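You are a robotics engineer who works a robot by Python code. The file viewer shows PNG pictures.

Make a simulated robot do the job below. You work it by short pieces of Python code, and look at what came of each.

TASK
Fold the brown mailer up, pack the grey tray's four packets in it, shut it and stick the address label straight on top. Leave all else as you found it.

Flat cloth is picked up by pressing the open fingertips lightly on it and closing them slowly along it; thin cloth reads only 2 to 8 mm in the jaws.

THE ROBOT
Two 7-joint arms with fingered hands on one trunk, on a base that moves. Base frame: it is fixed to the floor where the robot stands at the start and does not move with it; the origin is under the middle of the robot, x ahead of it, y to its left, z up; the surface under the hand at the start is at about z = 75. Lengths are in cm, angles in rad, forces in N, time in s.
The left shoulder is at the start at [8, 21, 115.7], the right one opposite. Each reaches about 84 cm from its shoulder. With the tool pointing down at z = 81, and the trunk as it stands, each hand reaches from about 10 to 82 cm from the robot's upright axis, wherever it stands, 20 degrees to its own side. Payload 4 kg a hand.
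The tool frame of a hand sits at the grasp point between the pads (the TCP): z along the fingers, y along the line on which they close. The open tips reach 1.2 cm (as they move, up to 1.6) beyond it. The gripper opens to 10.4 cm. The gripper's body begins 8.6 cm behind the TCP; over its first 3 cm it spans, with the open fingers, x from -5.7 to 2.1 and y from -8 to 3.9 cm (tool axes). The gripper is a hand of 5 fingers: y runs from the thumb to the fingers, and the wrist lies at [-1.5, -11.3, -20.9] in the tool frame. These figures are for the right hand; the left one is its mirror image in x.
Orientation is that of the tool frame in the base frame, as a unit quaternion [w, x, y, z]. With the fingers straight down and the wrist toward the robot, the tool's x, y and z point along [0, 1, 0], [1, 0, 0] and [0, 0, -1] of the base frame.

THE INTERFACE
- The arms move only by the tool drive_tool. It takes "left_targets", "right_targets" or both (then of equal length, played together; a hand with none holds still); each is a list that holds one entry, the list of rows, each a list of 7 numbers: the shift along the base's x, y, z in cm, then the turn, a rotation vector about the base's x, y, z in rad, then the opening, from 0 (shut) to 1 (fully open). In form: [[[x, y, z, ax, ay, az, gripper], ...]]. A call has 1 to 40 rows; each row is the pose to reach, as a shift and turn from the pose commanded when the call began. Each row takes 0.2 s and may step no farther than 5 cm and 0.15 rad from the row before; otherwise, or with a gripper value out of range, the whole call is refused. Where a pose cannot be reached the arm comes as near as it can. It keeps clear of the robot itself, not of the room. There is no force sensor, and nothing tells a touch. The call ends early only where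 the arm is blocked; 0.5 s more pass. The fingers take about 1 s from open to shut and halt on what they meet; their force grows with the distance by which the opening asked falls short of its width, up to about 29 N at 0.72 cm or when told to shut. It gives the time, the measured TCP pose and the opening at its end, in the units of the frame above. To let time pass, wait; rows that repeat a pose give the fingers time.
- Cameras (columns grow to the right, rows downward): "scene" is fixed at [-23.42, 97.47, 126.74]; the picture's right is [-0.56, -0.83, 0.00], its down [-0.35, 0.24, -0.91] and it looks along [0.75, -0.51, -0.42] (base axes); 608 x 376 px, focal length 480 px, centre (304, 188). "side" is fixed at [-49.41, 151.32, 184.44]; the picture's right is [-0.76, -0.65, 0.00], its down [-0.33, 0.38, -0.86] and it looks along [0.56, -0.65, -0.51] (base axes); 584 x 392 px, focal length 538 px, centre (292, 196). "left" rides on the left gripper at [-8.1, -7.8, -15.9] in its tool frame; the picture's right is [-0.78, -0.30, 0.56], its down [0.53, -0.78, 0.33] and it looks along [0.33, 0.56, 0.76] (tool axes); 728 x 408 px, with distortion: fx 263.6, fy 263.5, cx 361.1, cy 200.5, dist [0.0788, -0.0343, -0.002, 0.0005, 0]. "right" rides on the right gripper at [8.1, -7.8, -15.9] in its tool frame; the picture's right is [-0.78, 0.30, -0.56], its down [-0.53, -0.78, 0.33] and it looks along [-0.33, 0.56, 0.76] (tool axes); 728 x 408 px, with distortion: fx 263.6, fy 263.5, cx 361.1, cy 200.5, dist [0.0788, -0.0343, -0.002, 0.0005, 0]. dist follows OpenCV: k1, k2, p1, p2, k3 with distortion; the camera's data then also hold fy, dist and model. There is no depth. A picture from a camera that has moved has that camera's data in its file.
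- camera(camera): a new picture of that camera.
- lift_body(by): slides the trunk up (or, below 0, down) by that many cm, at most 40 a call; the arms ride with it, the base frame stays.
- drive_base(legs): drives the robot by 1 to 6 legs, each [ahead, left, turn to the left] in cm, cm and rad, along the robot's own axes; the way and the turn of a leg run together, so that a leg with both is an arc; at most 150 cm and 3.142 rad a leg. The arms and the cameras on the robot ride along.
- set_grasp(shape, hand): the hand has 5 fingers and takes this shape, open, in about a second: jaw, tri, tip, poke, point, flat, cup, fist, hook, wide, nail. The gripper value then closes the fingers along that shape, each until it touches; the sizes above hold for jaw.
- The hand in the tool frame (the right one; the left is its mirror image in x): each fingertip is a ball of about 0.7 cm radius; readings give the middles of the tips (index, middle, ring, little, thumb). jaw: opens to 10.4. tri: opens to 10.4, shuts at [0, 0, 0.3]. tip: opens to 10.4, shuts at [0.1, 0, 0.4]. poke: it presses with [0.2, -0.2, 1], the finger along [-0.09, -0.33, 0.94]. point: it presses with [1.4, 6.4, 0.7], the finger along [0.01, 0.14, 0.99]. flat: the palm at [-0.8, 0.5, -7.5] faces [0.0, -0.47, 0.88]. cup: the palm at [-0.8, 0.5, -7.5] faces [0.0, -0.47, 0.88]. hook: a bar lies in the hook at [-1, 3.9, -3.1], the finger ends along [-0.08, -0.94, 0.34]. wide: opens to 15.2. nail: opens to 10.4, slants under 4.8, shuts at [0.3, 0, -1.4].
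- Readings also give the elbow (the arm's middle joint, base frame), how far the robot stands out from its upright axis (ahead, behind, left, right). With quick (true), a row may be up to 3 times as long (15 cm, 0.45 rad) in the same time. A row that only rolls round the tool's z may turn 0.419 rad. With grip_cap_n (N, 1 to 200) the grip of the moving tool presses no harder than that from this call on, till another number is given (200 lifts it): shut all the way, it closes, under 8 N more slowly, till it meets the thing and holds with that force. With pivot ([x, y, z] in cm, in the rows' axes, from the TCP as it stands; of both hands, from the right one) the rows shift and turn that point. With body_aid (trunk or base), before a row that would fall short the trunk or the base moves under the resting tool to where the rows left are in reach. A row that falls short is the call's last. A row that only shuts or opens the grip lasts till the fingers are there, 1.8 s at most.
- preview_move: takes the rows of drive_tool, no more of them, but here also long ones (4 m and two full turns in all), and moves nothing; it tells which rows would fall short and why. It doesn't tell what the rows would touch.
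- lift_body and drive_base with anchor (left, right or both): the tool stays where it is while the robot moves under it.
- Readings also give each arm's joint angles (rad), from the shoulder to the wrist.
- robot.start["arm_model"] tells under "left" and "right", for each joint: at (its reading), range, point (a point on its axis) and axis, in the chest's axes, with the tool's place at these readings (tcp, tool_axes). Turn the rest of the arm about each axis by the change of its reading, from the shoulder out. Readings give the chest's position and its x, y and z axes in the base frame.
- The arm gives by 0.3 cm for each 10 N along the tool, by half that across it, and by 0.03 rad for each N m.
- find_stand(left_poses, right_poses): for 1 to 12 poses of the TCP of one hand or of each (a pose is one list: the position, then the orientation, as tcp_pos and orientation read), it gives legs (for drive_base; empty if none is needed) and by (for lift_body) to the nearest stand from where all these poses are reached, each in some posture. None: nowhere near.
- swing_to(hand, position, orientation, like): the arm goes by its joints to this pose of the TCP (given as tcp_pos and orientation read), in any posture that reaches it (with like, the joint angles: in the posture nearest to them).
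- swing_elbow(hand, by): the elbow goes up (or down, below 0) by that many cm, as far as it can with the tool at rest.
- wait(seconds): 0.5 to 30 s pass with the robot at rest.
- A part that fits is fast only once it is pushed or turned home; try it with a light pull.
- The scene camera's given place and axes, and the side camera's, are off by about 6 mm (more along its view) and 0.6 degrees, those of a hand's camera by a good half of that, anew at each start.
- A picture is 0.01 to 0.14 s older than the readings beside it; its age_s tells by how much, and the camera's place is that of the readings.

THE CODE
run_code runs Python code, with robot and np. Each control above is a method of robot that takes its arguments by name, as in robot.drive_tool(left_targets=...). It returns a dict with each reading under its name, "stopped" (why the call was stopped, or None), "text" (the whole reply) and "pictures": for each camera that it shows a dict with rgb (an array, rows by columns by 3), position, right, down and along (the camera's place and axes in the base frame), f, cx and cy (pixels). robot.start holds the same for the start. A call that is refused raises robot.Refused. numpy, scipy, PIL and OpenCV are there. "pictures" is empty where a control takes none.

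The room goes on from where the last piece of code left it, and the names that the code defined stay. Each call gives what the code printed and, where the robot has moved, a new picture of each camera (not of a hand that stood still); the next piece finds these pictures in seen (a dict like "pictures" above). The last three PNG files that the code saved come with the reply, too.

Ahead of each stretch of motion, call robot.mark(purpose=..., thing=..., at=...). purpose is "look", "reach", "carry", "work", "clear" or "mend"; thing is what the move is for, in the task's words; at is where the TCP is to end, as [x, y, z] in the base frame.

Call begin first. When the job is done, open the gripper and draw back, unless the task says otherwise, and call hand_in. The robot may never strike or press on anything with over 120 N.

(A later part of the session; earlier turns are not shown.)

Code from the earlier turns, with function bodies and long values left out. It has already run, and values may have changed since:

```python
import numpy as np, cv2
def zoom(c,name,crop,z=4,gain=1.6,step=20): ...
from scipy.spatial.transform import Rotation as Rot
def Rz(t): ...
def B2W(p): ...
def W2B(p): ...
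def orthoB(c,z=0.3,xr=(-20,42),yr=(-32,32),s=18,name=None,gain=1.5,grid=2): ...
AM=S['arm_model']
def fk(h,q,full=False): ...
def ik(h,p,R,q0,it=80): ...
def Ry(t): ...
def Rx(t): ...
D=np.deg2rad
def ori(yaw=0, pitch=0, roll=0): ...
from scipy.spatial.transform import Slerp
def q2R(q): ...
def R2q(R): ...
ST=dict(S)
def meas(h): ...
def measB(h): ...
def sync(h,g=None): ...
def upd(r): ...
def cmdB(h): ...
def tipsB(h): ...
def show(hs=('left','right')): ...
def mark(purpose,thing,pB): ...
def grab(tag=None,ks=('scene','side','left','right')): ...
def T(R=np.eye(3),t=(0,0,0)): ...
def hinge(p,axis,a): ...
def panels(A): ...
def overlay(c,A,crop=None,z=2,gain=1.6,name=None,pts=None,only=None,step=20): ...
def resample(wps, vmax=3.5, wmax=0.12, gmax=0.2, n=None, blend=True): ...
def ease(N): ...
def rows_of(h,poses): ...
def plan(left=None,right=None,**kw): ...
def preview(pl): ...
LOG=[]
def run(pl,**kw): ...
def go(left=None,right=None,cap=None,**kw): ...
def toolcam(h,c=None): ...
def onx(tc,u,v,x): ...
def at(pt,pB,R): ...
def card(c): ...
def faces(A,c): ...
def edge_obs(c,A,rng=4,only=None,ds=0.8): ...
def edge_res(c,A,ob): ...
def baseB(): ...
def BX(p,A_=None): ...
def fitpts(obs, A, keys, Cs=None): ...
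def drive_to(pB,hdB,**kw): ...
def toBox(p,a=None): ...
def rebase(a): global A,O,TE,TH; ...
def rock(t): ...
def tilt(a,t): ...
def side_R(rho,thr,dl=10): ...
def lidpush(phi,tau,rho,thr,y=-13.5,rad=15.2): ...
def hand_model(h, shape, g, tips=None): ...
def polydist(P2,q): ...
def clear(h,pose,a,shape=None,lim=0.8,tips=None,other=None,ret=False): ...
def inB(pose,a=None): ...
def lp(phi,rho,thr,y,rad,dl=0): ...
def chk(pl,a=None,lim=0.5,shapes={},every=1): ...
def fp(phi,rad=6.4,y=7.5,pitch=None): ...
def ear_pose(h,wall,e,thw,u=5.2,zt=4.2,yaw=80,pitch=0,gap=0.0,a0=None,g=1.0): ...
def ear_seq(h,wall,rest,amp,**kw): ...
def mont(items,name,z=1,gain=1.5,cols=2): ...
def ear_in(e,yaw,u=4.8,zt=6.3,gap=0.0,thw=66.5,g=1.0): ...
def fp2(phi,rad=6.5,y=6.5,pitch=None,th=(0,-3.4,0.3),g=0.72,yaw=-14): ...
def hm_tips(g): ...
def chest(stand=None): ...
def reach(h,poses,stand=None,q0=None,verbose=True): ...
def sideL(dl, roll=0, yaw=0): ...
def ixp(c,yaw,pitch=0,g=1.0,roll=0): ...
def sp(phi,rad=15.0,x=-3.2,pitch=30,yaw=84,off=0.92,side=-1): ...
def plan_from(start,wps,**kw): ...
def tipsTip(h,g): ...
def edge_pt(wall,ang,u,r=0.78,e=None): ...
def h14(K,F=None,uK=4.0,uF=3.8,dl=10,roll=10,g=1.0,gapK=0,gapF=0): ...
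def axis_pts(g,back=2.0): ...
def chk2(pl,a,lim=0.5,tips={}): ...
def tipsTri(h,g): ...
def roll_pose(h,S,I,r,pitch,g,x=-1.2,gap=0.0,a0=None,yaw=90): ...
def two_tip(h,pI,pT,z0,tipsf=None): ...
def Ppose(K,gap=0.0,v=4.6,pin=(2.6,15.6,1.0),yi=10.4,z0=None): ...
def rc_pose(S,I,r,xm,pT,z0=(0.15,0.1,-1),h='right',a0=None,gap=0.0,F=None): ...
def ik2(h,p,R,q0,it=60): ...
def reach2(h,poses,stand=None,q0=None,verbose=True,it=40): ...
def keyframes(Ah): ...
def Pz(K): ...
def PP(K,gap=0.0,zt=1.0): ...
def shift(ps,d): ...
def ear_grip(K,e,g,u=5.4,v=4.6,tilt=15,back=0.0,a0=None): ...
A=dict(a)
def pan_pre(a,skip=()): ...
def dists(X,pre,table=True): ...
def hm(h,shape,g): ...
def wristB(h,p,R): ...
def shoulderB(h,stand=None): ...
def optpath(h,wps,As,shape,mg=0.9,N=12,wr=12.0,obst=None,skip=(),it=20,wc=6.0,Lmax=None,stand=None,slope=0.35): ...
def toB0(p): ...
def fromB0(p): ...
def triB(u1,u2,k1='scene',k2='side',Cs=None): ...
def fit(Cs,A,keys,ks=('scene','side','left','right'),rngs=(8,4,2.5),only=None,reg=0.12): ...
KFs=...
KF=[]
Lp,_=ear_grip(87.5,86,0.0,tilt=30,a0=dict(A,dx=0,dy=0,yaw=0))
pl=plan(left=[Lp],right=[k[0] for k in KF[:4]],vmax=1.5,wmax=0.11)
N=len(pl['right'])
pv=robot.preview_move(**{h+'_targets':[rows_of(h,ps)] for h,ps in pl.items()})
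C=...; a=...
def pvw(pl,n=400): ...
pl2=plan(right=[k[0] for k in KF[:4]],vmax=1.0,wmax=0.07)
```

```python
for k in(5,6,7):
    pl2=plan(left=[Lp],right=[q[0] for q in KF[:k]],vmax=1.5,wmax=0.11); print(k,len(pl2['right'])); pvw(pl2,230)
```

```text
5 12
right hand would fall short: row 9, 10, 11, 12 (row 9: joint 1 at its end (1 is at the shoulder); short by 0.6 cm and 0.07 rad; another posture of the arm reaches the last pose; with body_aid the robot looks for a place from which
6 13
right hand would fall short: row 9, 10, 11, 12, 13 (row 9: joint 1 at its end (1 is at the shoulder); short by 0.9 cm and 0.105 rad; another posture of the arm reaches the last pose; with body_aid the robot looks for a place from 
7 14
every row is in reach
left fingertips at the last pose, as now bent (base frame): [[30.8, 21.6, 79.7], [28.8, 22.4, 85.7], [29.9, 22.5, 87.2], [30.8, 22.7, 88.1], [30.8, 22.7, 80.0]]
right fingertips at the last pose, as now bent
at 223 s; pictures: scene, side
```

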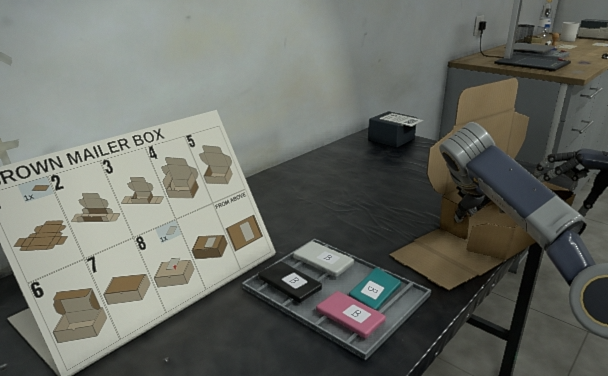

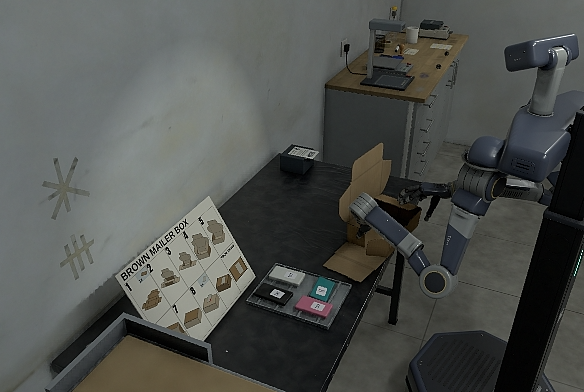

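```python
def mkKF(lean,KFs):
    KF=[]
    for (I,r_,xm,pT),ln in zip(KFs,lean):
        ps,a_=rc_pose(90,I,r_,xm,pT,z0=(ln,0.1,-1),a0=dict(A,eKR=92 if I>130 else 97,eFR=92 if I>130 else 97)); KF.append((ps,a_))
        print(I,np.round(ps[0],1),'y',np.round(ps[1][:,1],2),'g %.2f'%ps[2],clear('right',ps,a_,lim=0.7,tips=tipsTri('right',ps[2]),other=(cmdB('left'),'nail')))
    return KF
KFs=[(80,5.7,-2.1,(-10.1,-12.7,5.2)),(85,5.7,-1.9,(-8.0,-14.1,5.0)),(92,5.6,-1.5,(-5.7,-13.9,4.7)),(102,5.5,-0.9,(-3.6,-13.5,4.3)),(120,5.3,-0.2,(-1.9,-13.1,3.8)),(140,4.9,0,(-0.8,-13.0,3.7)),(160,4.4,0,(-0.2,-13.0,3.8)),(177,4.1,0,(0,-13.0,4.0))]
KF=mkKF([0.05,0.15,0.25,0.3,0.3,0.27,0.22,0.2],KFs)
for k in(4,5,6,8):
    pl2=plan(left=[Lp],right=[q[0] for q in KF[:k]],vmax=1.5,wmax=0.11); print(k,len(pl2['right'])); pvw(pl2,130)
```

```text
80 [-6.5 -9.4  8.1] y [0.69 0.56 0.45] g 0.99 ixT-IR:-0.0 mdT-IR:0.1
85 [ -5.4 -10.    7.7] y [0.54 0.71 0.44] g 0.96 ixT-IR:-0.0 mdT-IR:0.2
92 [-4.1 -9.9  7.3] y [0.42 0.79 0.46] g 0.84 ixT-IR:-0.0 mdT-IR:0.2
102 [-2.7 -9.7  6.6] y [0.31 0.84 0.44] g 0.73 ixT-IR:-0.0 mdT-IR:0.2 thT-SR:0.5 thM-SR:0.6 thP-SR:0.6
120 [-1.5 -9.8  5.5] y [0.23 0.9  0.36] g 0.58 ixT-IR:-0.0 mdT-IR:0.1 thT-SR:0.1 thM-SR:0.2 thP-SR:0.3 rgM-IR:0.7
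140 [ -0.9 -10.3   4.7] y [0.15 0.96 0.24] g 0.41 mdT-IR:-0.0 ixT-IR:-0.0 thT-SR:0.0 thM-SR:0.2 rgM-IR:0.2 thP-SR:0.3 rgM-rR:0.3
160 [ -0.5 -11.    4.4] y [0.05 0.99 0.12] g 0.24 mdT-IR:-0.0 ixT-IR:-0.0 thT-SR:0.0 rgM-IR:0.0 rgM-rR:0.1 thM-SR:0.2 thP-SR:0.4
177 [ -0.4 -11.6   4.4] y [ 0.    1.   -0.01] g 0.12 ixT-IR:-0.0 thT-SR:-0.0 mdT-IR:0.0 rgM-IR:0.1 rgM-rR:0.1 thM-SR:0.2 thP-SR:0.3
4 8
every row is in reach
left fingertips at the last pose, as now bent (base frame): [[30.8, 21.6, 79.7], [28.8, 22.4, 85.7], [29.9, 
5 10
every row is in reach
left fingertips at the last pose, as now bent (base frame): [[30.8, 21.6, 79.7], [28.8, 22.4, 85.7], [29.9, 
6 11
right hand would fall short: row 10, 11 (row 10: joint 1 at its end (1 is at the shoulder); short by 0.8 cm and 0.105 rad; another
8 14
every row is in reach
left fingertips at the last pose, as now bent (base frame): [[30.8, 21.6, 79.7], [28.8, 22.4, 85.7], [29.9,
at 223 s; pictures: scene, side
```

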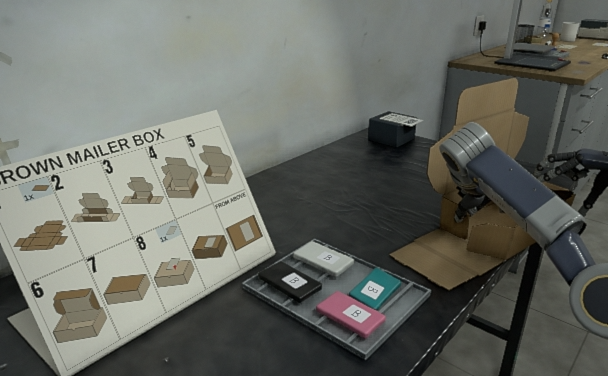

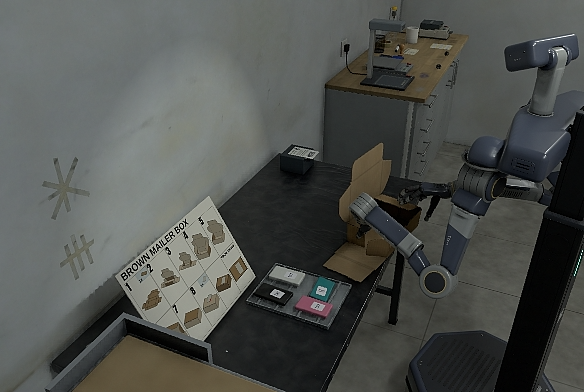

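```python
pl=plan(left=[Lp],right=[q[0] for q in KF[:4]],vmax=1.5,wmax=0.11)
mark('work','the mailer\'s right side wall, rolled in over the ears',pl['right'][-1][0])
run(pl,grip_cap_n=22); show()
C=grab('roll4')
a=fit(C,dict(A,K=87,IR=104),['dx','dy','yaw','K','lid','F'],ks=('scene','side'))
overlay(C['side'],a,(300,120,480,300),5,1.4,'a.png')
overlay(C['right'],a,None,2,1.6,'b.png')
overlay(C['left'],a,(200,0,500,300),3,2.5,'c.png')
```

```text
left tip tcpB [ 2.47 12.22  5.19] err [ 0.13 -0.07 -0.15] rot err [-0.003  0.002 -0.007] w 0.01
   tips tool [[-0.11, 0.52, 0.44], [0.77, -0.24, -5.82], [2.5, -0.42, -6.63], [3.78, -0.59, -6.99], [-0.19, -0.6, 0.18]]
   tips B [[2.53, 11.69, 4.75], [0.5, 12.64, 10.71], [1.67, 12.74, 12.22], [2.66, 12.84, 13.13], [2.43, 12.82, 4.94]]
   q [1.407, 0.483, -1.309, 1.815, 1.134, -1.436, -1.627] elbowB [-32.7  28.4  12.8]
right tri tcpB [-2.91 -9.49  6.47] err [-0.19  0.24 -0.09] rot err [ 0.001 -0.003 -0.003] w 7.02
   tips tool [[0.81, 4.05, 0.52], [-0.9, 4.26, 0.38], [-2.52, -0.74, -6.18], [-3.6, -0.71, -6.77], [0.02, -3.41, 0.42]]
   tips B [[-2.18, -5.57, 7.64], [-0.68, -6.18, 8.23], [-3.29, -13.19, 12.06], [-2.56, -13.82, 12.83], [-3.81, -12.22, 4.58]]
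   q [-1.663, -0.487, 1.197, 1.934, 1.117, -0.759, -0.979] elbowB [-37.9 -41.7  14. ]
base [-42.9  -5.4] -0.066 chest z 114.68 t 224.8
{'dx': 0.41, 'dy': 1.0, 'yaw': 3.34, 'K': 87.94, 'lid': 3.39, 'F': 85.01} {'scene': (199, 0.35), 'side': (261, 0.24)}
at 225 s; pictures: scene, right, side, a.png, b.png, c.png
```

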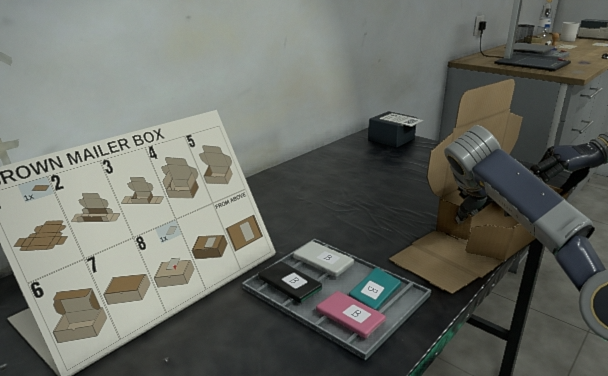

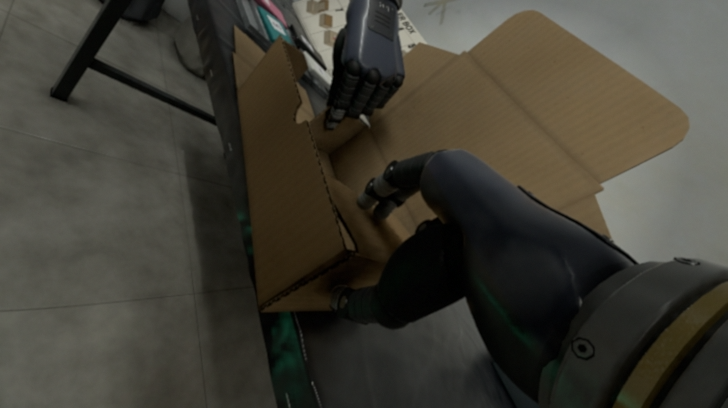

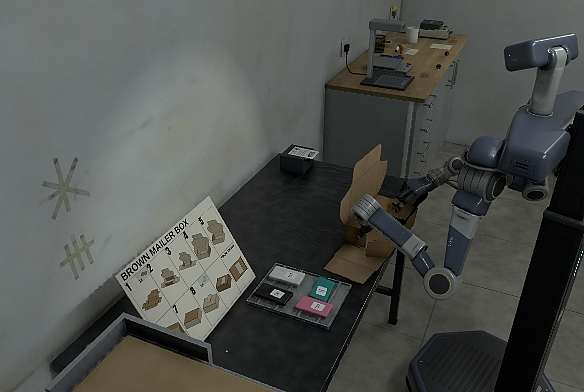

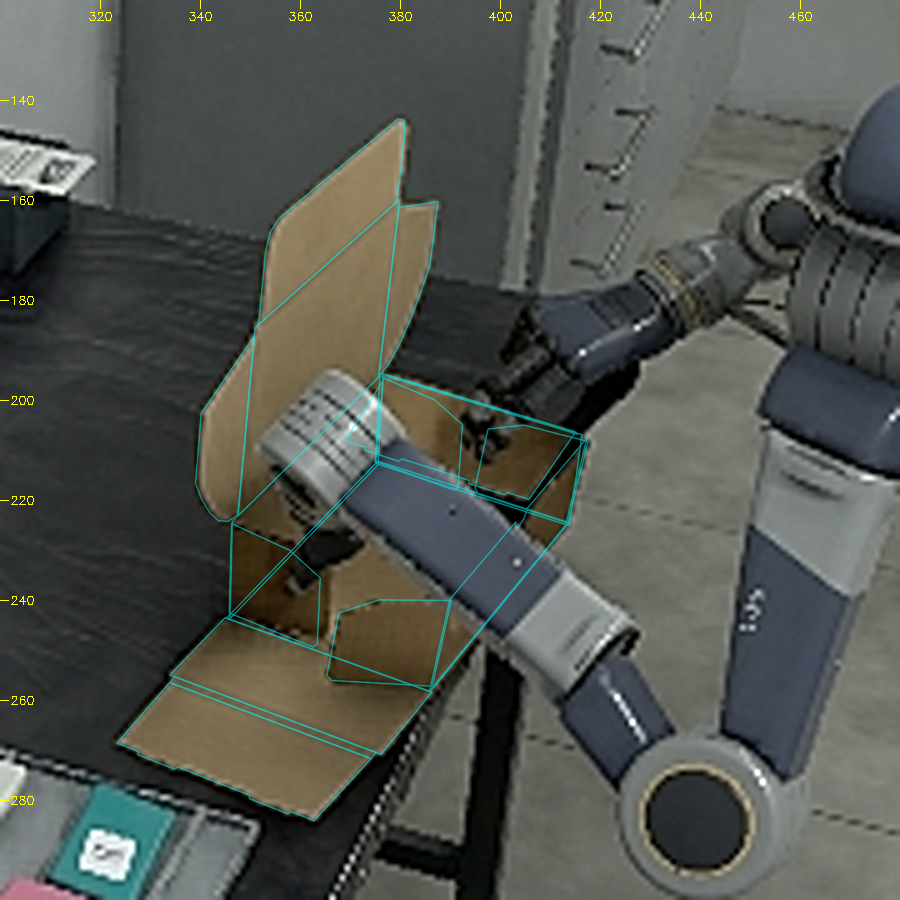

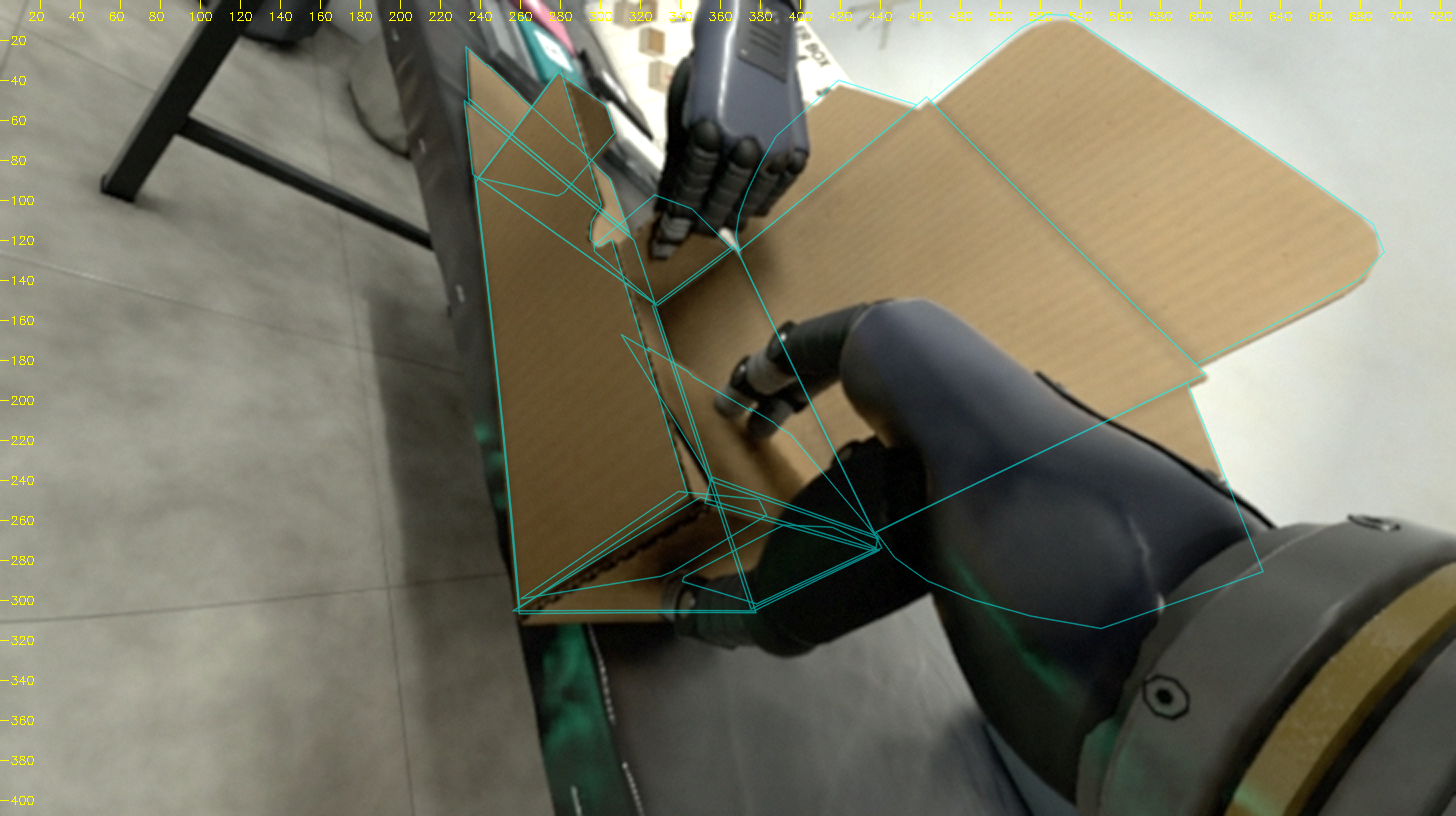

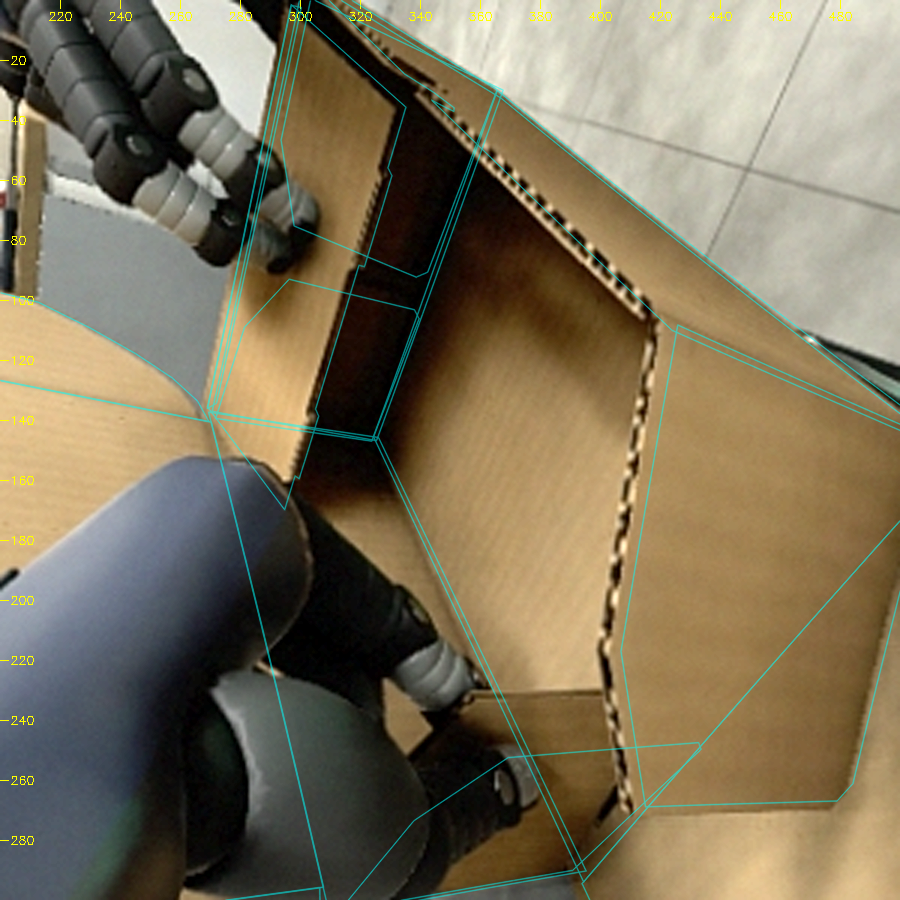

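```python
A.update({k:float(a[k]) for k in['dx','dy','yaw','K','lid','F']}); A.update(IR=105,eKL=98)
Asave=dict(A); A['dy']=0.6
KF2=mkKF([0.3,0.27,0.22,0.2],[(120,5.3,-0.8,(-2.9,-13.1,4.0)),(140,4.9,-0.4,(-1.6,-13.0,3.7)),(160,4.4,-0.2,(-0.7,-13.0,3.8)),(177,4.1,-0.1,(-0.3,-13.0,4.0))])
A=Asave
pl=plan(right=[q[0] for q in KF2],vmax=1.2,wmax=0.1,gmax=0.12); print(len(pl['right'])); pvw(pl,250)
```

```text
120 [-1.  -9.4  5.6] y [0.23 0.91 0.33] g 0.58 ixT-IR:-0.0 mdT-IR:0.0 thT-SR:0.1 thM-SR:0.2 thP-SR:0.2
140 [-0.1 -9.8  4.8] y [0.16 0.96 0.24] g 0.42 mdT-IR:-0.0 thT-SR:0.0 ixT-IR:0.1 thM-SR:0.1 rgM-IR:0.2 thP-SR:0.2 rgM-rR:0.3
160 [  0.5 -10.5   4.4] y [0.07 0.99 0.13] g 0.25 rgM-IR:-0.1 mdT-IR:-0.0 thT-SR:0.0 rgM-rR:0.0 ixT-IR:0.1 thM-SR:0.2 thP-SR:0.3
177 [  0.8 -11.    4.4] y [ 0.02  1.   -0.01] g 0.13 rgM-IR:-0.0 thT-SR:-0.0 mdT-IR:-0.0 rgM-rR:0.0 ixT-IR:0.1 thM-SR:0.1 thP-SR:0.3
8
every row is in reach
right fingertips at the last pose, as now bent (base frame): [[29.8, 3.4, 78.7], [31.6, 3.3, 79.0], [32.3, -1.8, 85.4], [33.4, -1.8, 86.2], [31.3, -5.7, 79.0]]
at 225 s; pictures: scene, right, side
```

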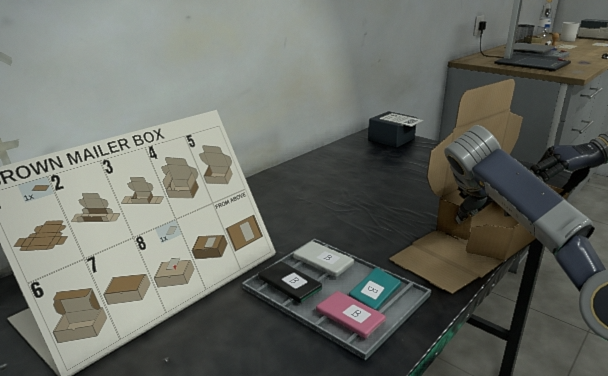

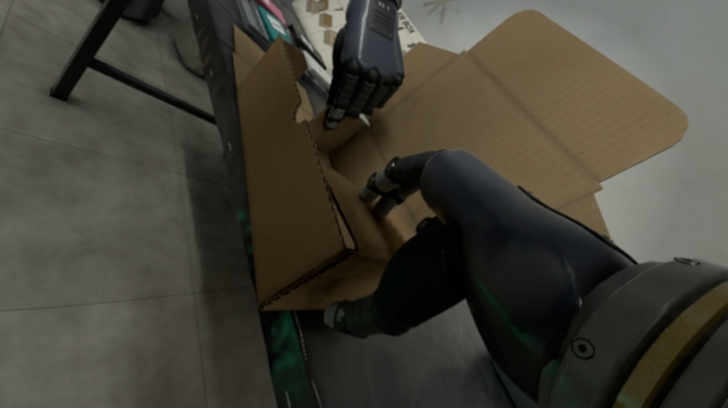

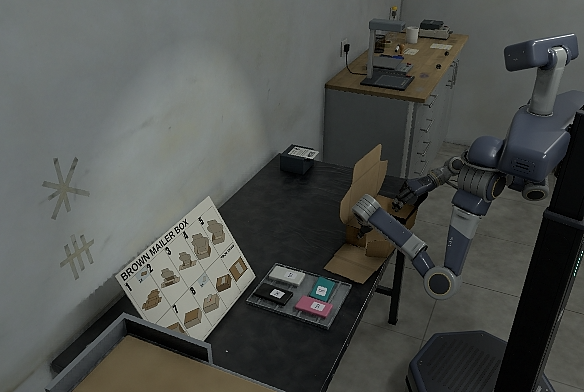

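```python
mark('work','the mailer\'s right inner wall, pressed out against the ears',pl['right'][-1][0])
r=run(pl,grip_cap_n=29); print(r['text'][:300]); show()
C=grab('roll5')
a=fit(C,dict(A,IR=172),['dx','dy','yaw','K','lid','F'],ks=('scene','side'))
overlay(C['side'],a,(300,120,480,300),5,1.4,'a.png')
overlay(C['right'],a,(200,100,500,360),3,2.0,'b.png')
overlay(C['left'],a,(240,0,420,180),5,3.5,'c.png')
```

```text
clock: 228.1
left_tcp_pos: [30.86, 22.03, 80.19]
left_orientation: [0.004, 0.972, 0.001, 0.236]
left_gripper_width: 0.01
left_shape: tip
left_fingertips: [[-0.22, 0.46, 0.34], [0.77, -0.24, -5.82], [2.5, -0.42, -6.63], [3.78, -0.59, -6.99], [-0.12, -0.63, 0.18]]
left_joint angles: [1.408, 0.482, -1.
left tip tcpB [ 2.47 12.23  5.19] err [ 0.13 -0.06 -0.15] rot err [-0.005  0.004 -0.007] w 0.01
   tips tool [[-0.22, 0.46, 0.34], [0.77, -0.24, -5.82], [2.5, -0.42, -6.63], [3.78, -0.59, -6.99], [-0.12, -0.63, 0.18]]
   tips B [[2.39, 11.77, 4.79], [0.51, 12.66, 10.71], [1.69, 12.77, 12.22], [2.67, 12.87, 13.13], [2.49, 12.85, 4.97]]
   q [1.408, 0.482, -1.309, 1.815, 1.136, -1.438, -1.63] elbowB [-32.6  28.3  12.8]
right tri tcpB [  0.79 -10.89   4.29] err [ 0.01  0.14 -0.1 ] rot err [-0.004  0.002  0.003] w 3.81
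   tips tool [[0.88, 2.51, 0.19], [-0.84, 2.59, 0.25], [-2.54, -0.54, -5.9], [-3.6, -0.76, -6.49], [0.1, -2.33, 0.24]]
   tips B [[-0.01, -8.38, 3.9], [1.69, -8.32, 4.16], [2.18, -11.36, 10.57], [3.11, -11.58, 11.35], [0.71, -13.23, 4.07]]
   q [-0.937, 0.525, 0.983, 1.651, 0.22, -1.82, -1.627] elbowB [-28.7 -15.3  13.1]
base [-42.9  -5.4] -0.066 chest z 114.73 t 228.1
{'dx': 1.54, 'dy': -0.13, 'yaw': 8.13, 'K': 87.26, 'lid': 4.05, 'F': 85.29} {'scene': (200, 0.32), 'side': (272, 0.26)}
at 228 s; pictures: scene, right, side, a.png, b.png, c.png
```

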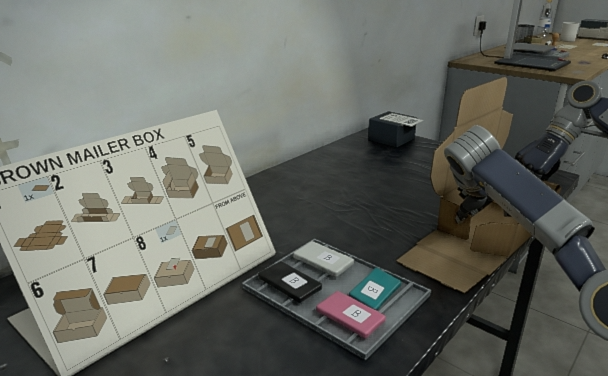

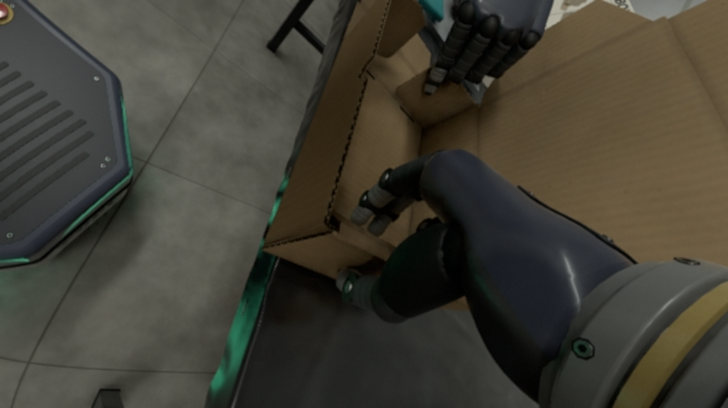

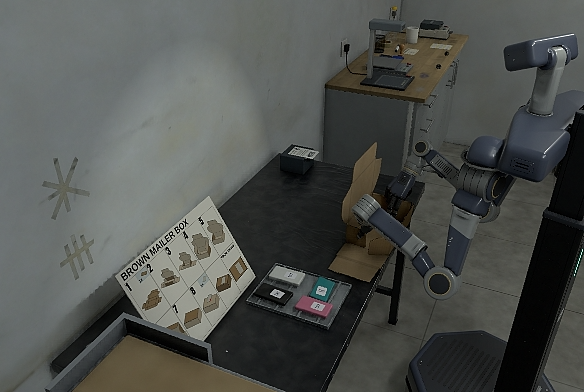

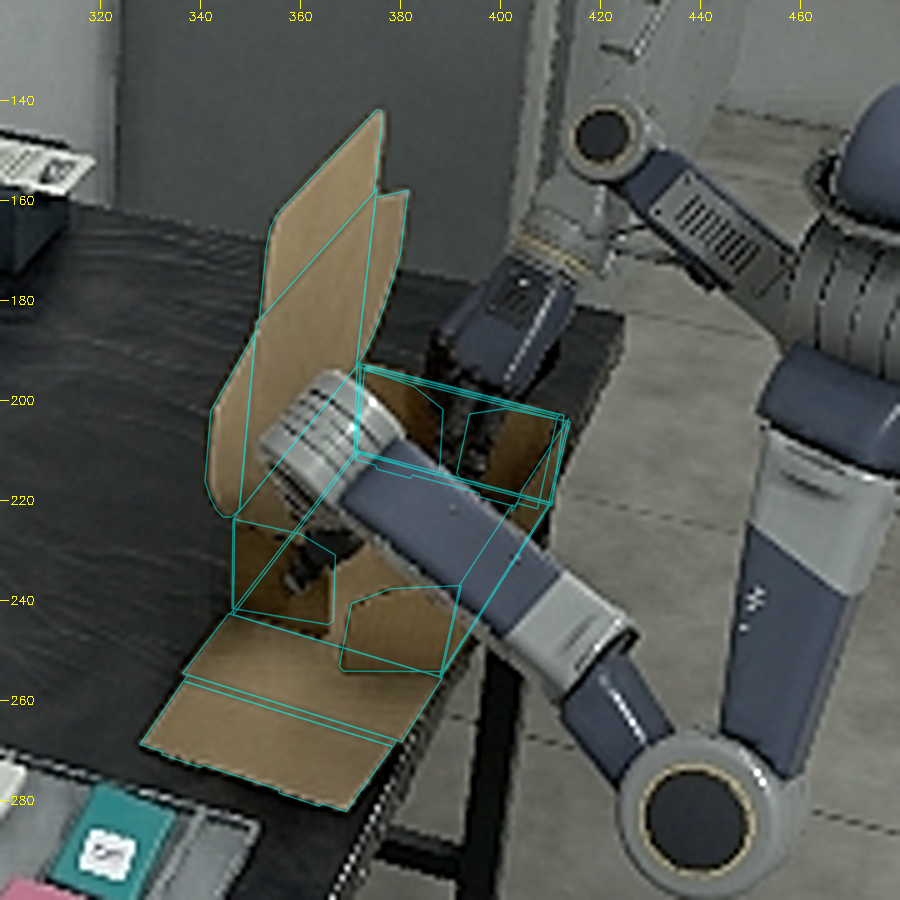

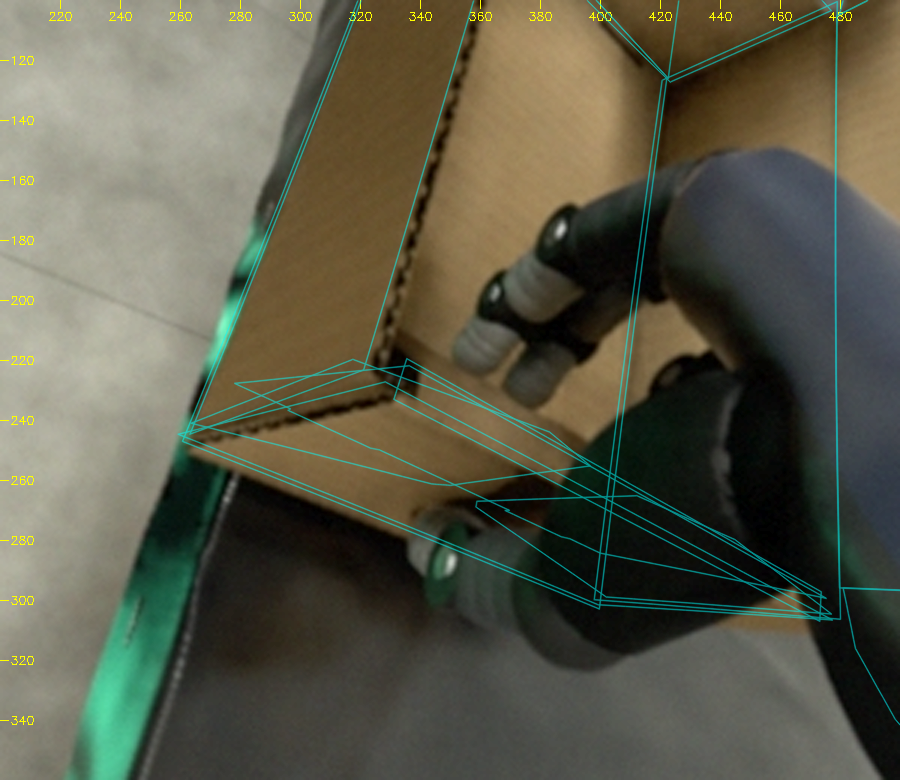

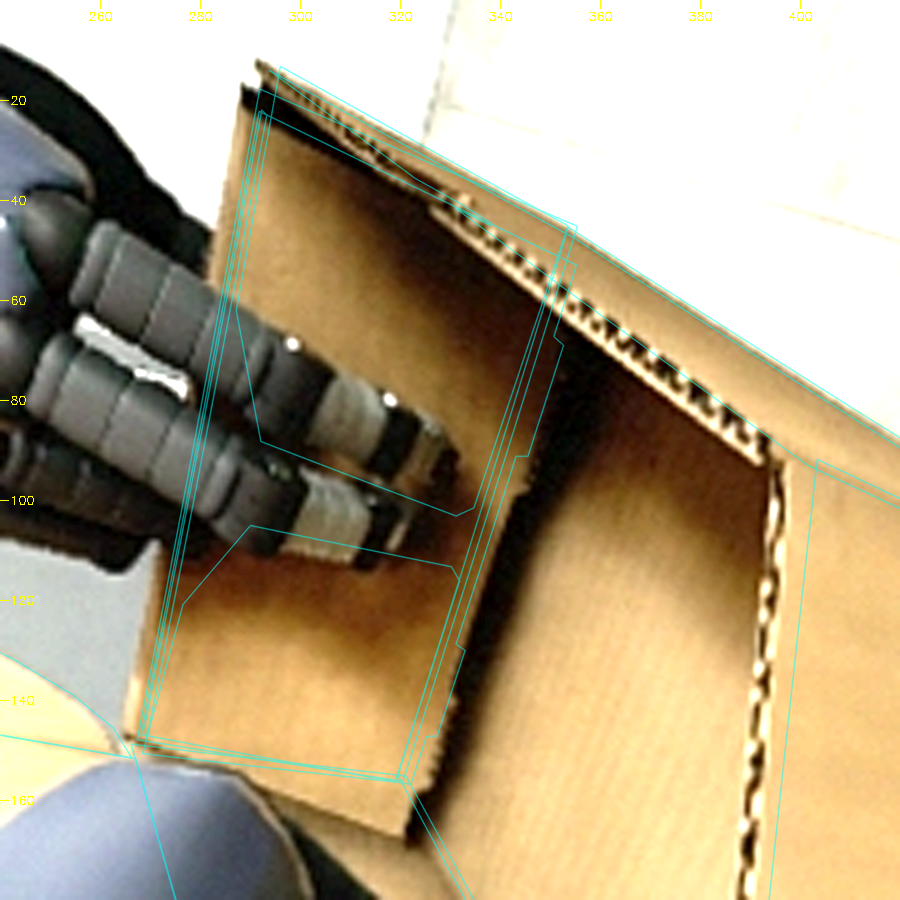

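```python
r=robot.camera(camera='left'); upd({k:v for k,v in r.items() if k!='pictures'}); print(list(r.keys()))
C=grab('roll5b'); show(('right',))
zoom(C['left'],'c.png',(240,0,420,200),5,3.0)
zoom(C['right'],'b.png',(240,150,440,330),5,2.2)
zoom(C['side'],'a.png',(355,170,425,240),12,2.2)
```

```text
['stopped', 'text', 'taken', 'pictures']
right tri tcpB [  0.79 -10.89   4.29] err [ 0.01  0.14 -0.1 ] rot err [-0.004  0.002  0.003] w 3.81
   tips tool [[0.88, 2.51, 0.19], [-0.84, 2.59, 0.25], [-2.54, -0.54, -5.9], [-3.6, -0.76, -6.49], [0.1, -2.33, 0.24]]
   tips B [[-0.01, -8.38, 3.9], [1.69, -8.32, 4.16], [2.18, -11.36, 10.57], [3.11, -11.58, 11.35], [0.71, -13.23, 4.07]]
   q [-0.937, 0.525, 0.983, 1.651, 0.22, -1.82, -1.627] elbowB [-28.7 -15.3  13.1]
base [-42.9  -5.4] -0.066 chest z 114.73 t 228.1
at 229 s; pictures: c.png, b.png, a.png
```

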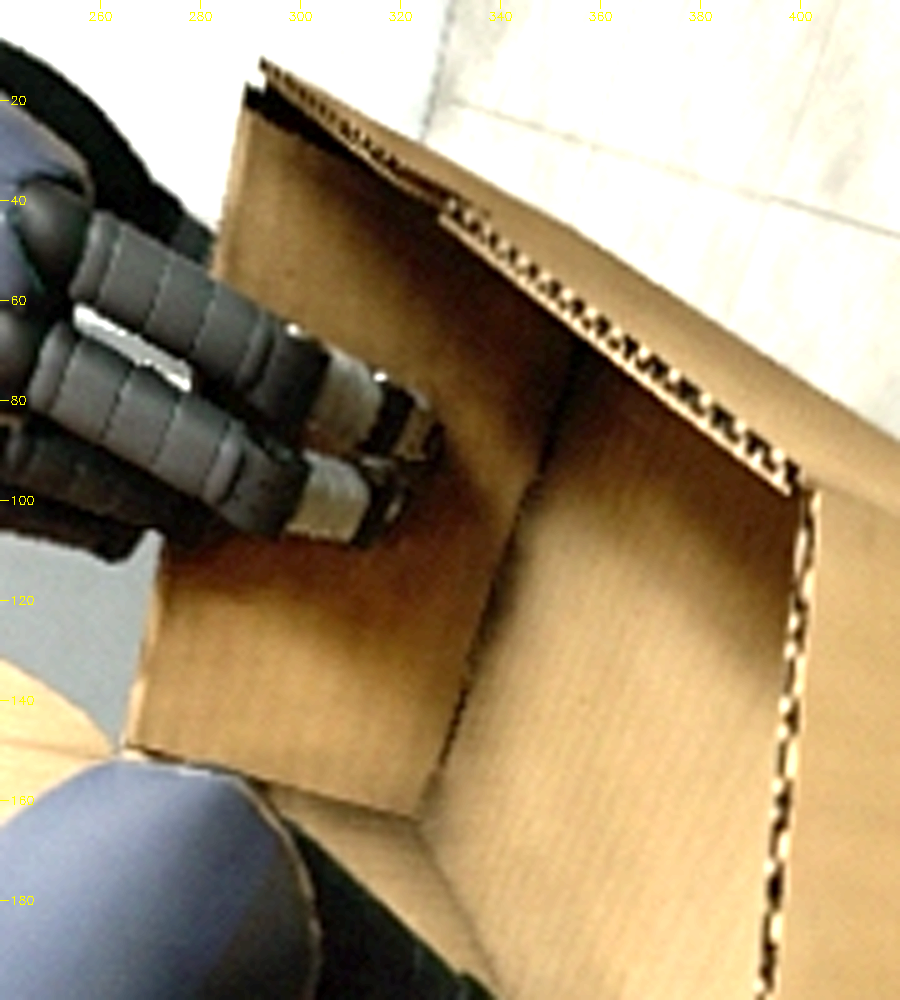

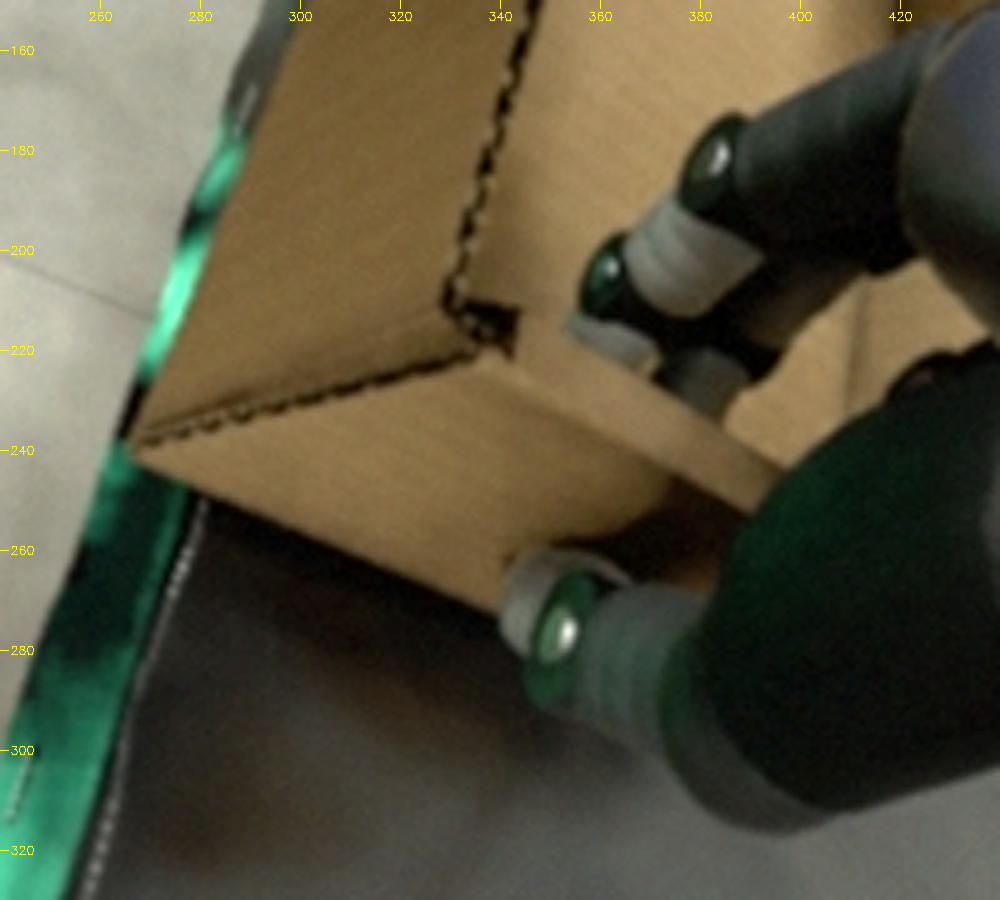

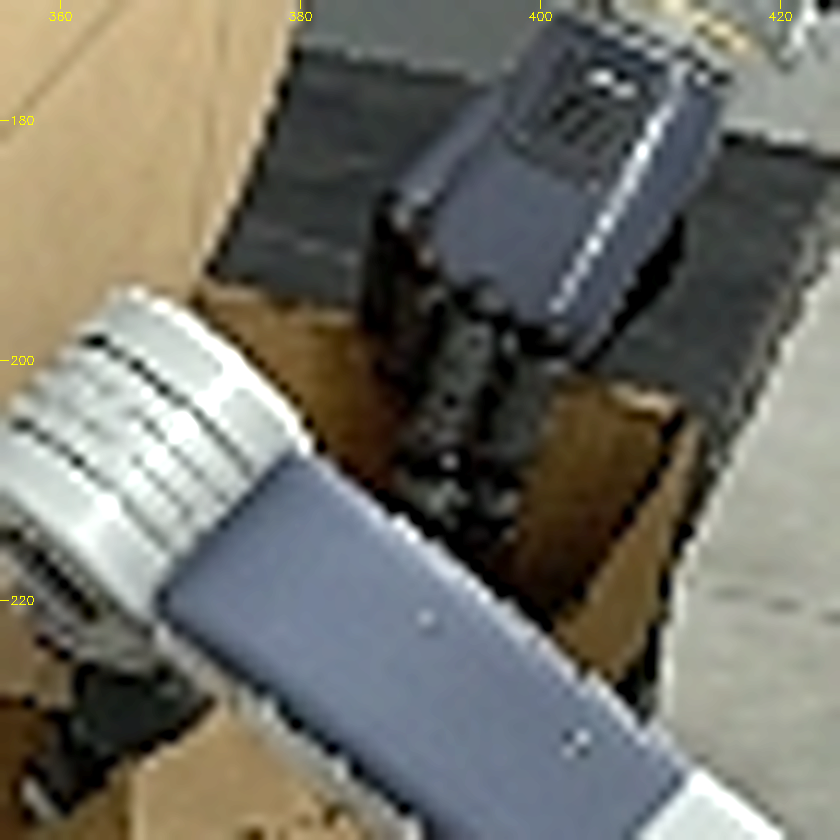

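```python
a=fit(C,dict(a,IR=168),['dx','dy','yaw','K','lid','F'],ks=('scene','side'))
A.update({k:float(a[k]) for k in['dx','dy','yaw','K','lid','F']}); A.update(IR=170,eKR=91,eFR=91)
p,R,g=cmdB('right'); print('TCP in box',np.round(toBox(p),2),np.round(Rz(-D(A['yaw']))@R,2))
Rn=Rz(D(A['yaw']-3.34-1))@R; pb=toBox(p); pn=BX([pb[0],-11.7,4.3])
print(np.round(pn-p,2))
pl={'right':[((p+pn)/2,Slerp([0,1],Rot.from_matrix([R,Rn]))(0.5).as_matrix(),0.06),(pn,Rn,0.0),(pn,Rn,0.0),(pn,Rn,0.0),(pn,Rn,0.0)]}
r=run(pl,grip_cap_n=200); print(r['text']); show(('right',))
C=grab('roll6')
zoom(C['left'],'c.png',(240,0,420,200),5,3.0)
zoom(C['right'],'b.png',(240,150,440,330),5,2.2)
```

```text
{'dx': 1.5, 'dy': 0.54, 'yaw': 7.95, 'K': 87.87, 'lid': 3.78, 'F': 89.79} {'scene': (193, 0.32), 'side': (250, 0.26)}
TCP in box [ -2.31 -11.36   4.39] [[-0.97  0.15  0.19]
 [ 0.15  0.99 -0.04]
 [-0.19 -0.01 -0.98]]
[ 0.05 -0.34 -0.09]
clock: 230.8
left_tcp_pos: [30.87, 22.04, 80.19]
left_orientation: [0.003, 0.972, 0.002, 0.236]
left_gripper_width: 0.01
left_shape: tip
left_fingertips: [[-0.22, 0.46, 0.34], [0.83, -0.31, -5.89], [2.5, -0.42, -6.63], [3.78, -0.59, -6.99], [-0.15, -0.73, 0.3]]
left_joint angles: [1.408, 0.482, -1.309, 1.815, 1.134, -1.436, -1.628]
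left_elbow: [-5.32, 35.36, 87.79]
right_tcp_pos: [31.0, -1.53, 79.19]
right_orientation: [0.094, -0.062, 0.994, 0.003]
right_gripper_width: 1.83
right_shape: tri
right_fingertips: [[0.7, 1.37, 0.33], [-0.8, 1.49, 0.22], [-2.62, -0.38, -6.39], [-3.74, -0.56, -6.97], [0.15, -1.3, 0.26]]
right_joint angles: [-0.897, 0.536, 0.967, 1.627, 0.234, -1.857, -1.688]
right_elbow: [2.47, -8.15, 88.64]
right joints allow a turn about the tool's z of: [4.712, -0.349]
trunk travel left (down, up): [-52.2, 31.8]
robot x, y, heading: [-13.06, 0.91, 0.011]
stands out: [48.5, 27.0, 40.8, 30.0]
chest position: [-13.16, 0.78, 114.73]
chest axes: [[0.9999, 0.0117, -0.0018], [-0.0117, 0.9999, -0.0007], [0.0018, 0.0007, 1.0]]
right tri tcpB [  0.79 -11.27   4.19] err [-0.04  0.09 -0.11] rot err [ 0.004  0.002 -0.001] w 1.83
   tips tool [[0.7, 1.37, 0.33], [-0.8, 1.49, 0.22], [-2.62, -0.38, -6.39], [-3.74, -0.56, -6.97], [0.15, -1.3, 0.26]]
   tips B [[0.1, -9.94, 3.73], [1.55, -9.75, 4.12], [2.18, -11.55, 10.96], [3.18, -11.68, 11.74], [0.75, -12.58, 3.91]]
   q [-0.897, 0.536, 0.967, 1.627, 0.234, -1.857, -1.688] elbowB [-28.2 -15.7  13.6]
base [-42.9  -5.4] -0.066 chest z 114.73 t 230.8
at 231 s; pictures: scene, right, side, c.png, b.png
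```

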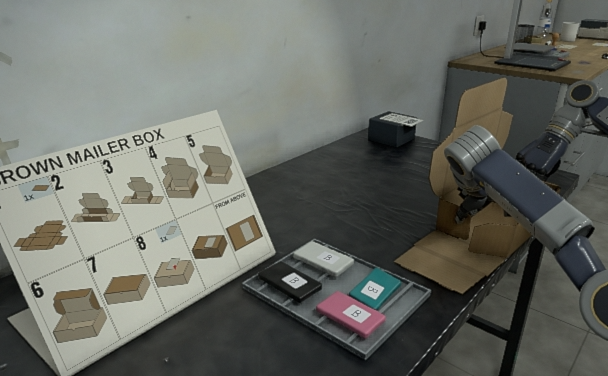

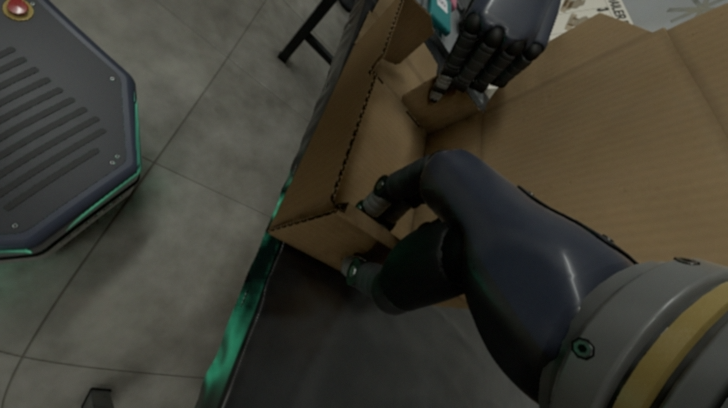

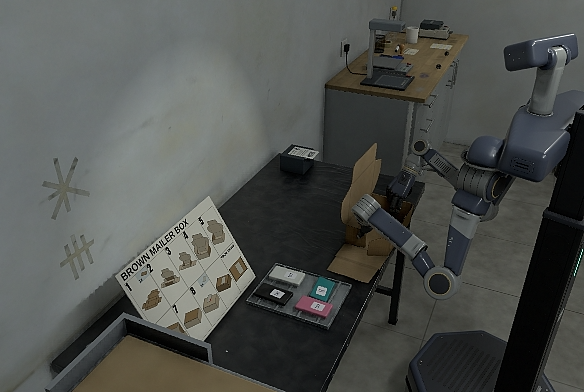

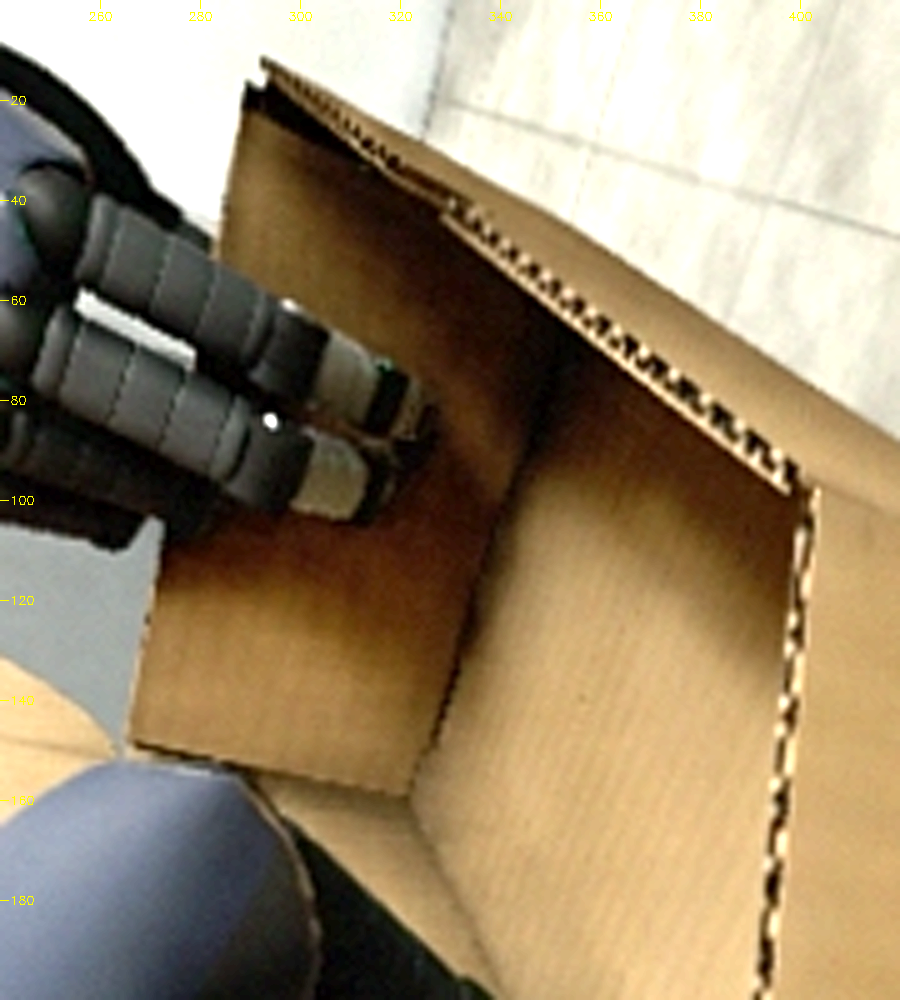

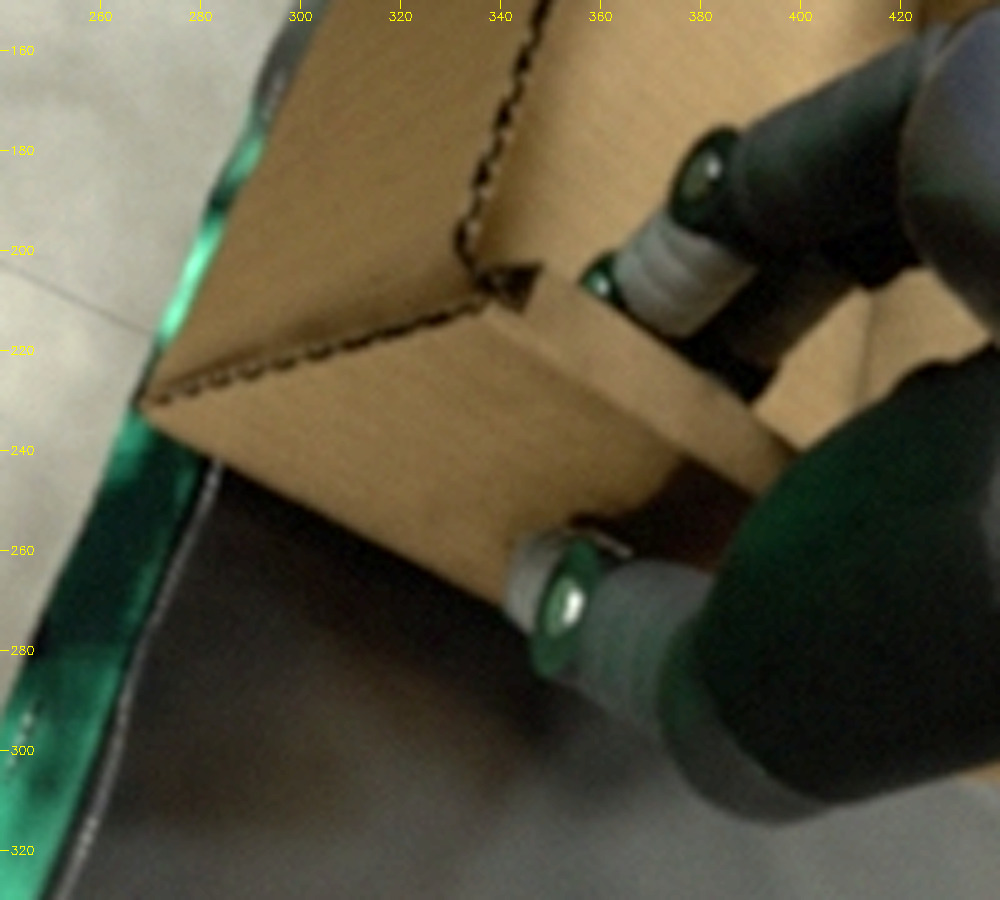

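```python
C=grab('roll6b'); 
r=robot.camera(camera='right'); print(r['text'][:600])
print([l for t in LOG[-4:] for l in t.split('\n') if not any(l.startswith(k) for k in('left_','right_','clock','chest','robot x','stands','trunk','right joints','left joints'))])
a=fit(C,dict(A,IR=172),['dx','dy','yaw','K','lid','F'],ks=('scene','side'))
zoom(C['left'],'c.png',(240,0,420,200),5,3.0)
zoom(C['right'],'b.png',(240,150,440,330),5,2.2)
overlay(C['left'],dict(a,IR=180),(240,0,420,200),5,3.0,'a.png')
```

```text
taken
[]
{'dx': 1.5, 'dy': 0.39, 'yaw': 7.69, 'K': 87.56, 'lid': 4.11, 'F': 85.99} {'scene': (198, 0.31), 'side': (264, 0.28)}
at 232 s; pictures: c.png, b.png, a.png
```

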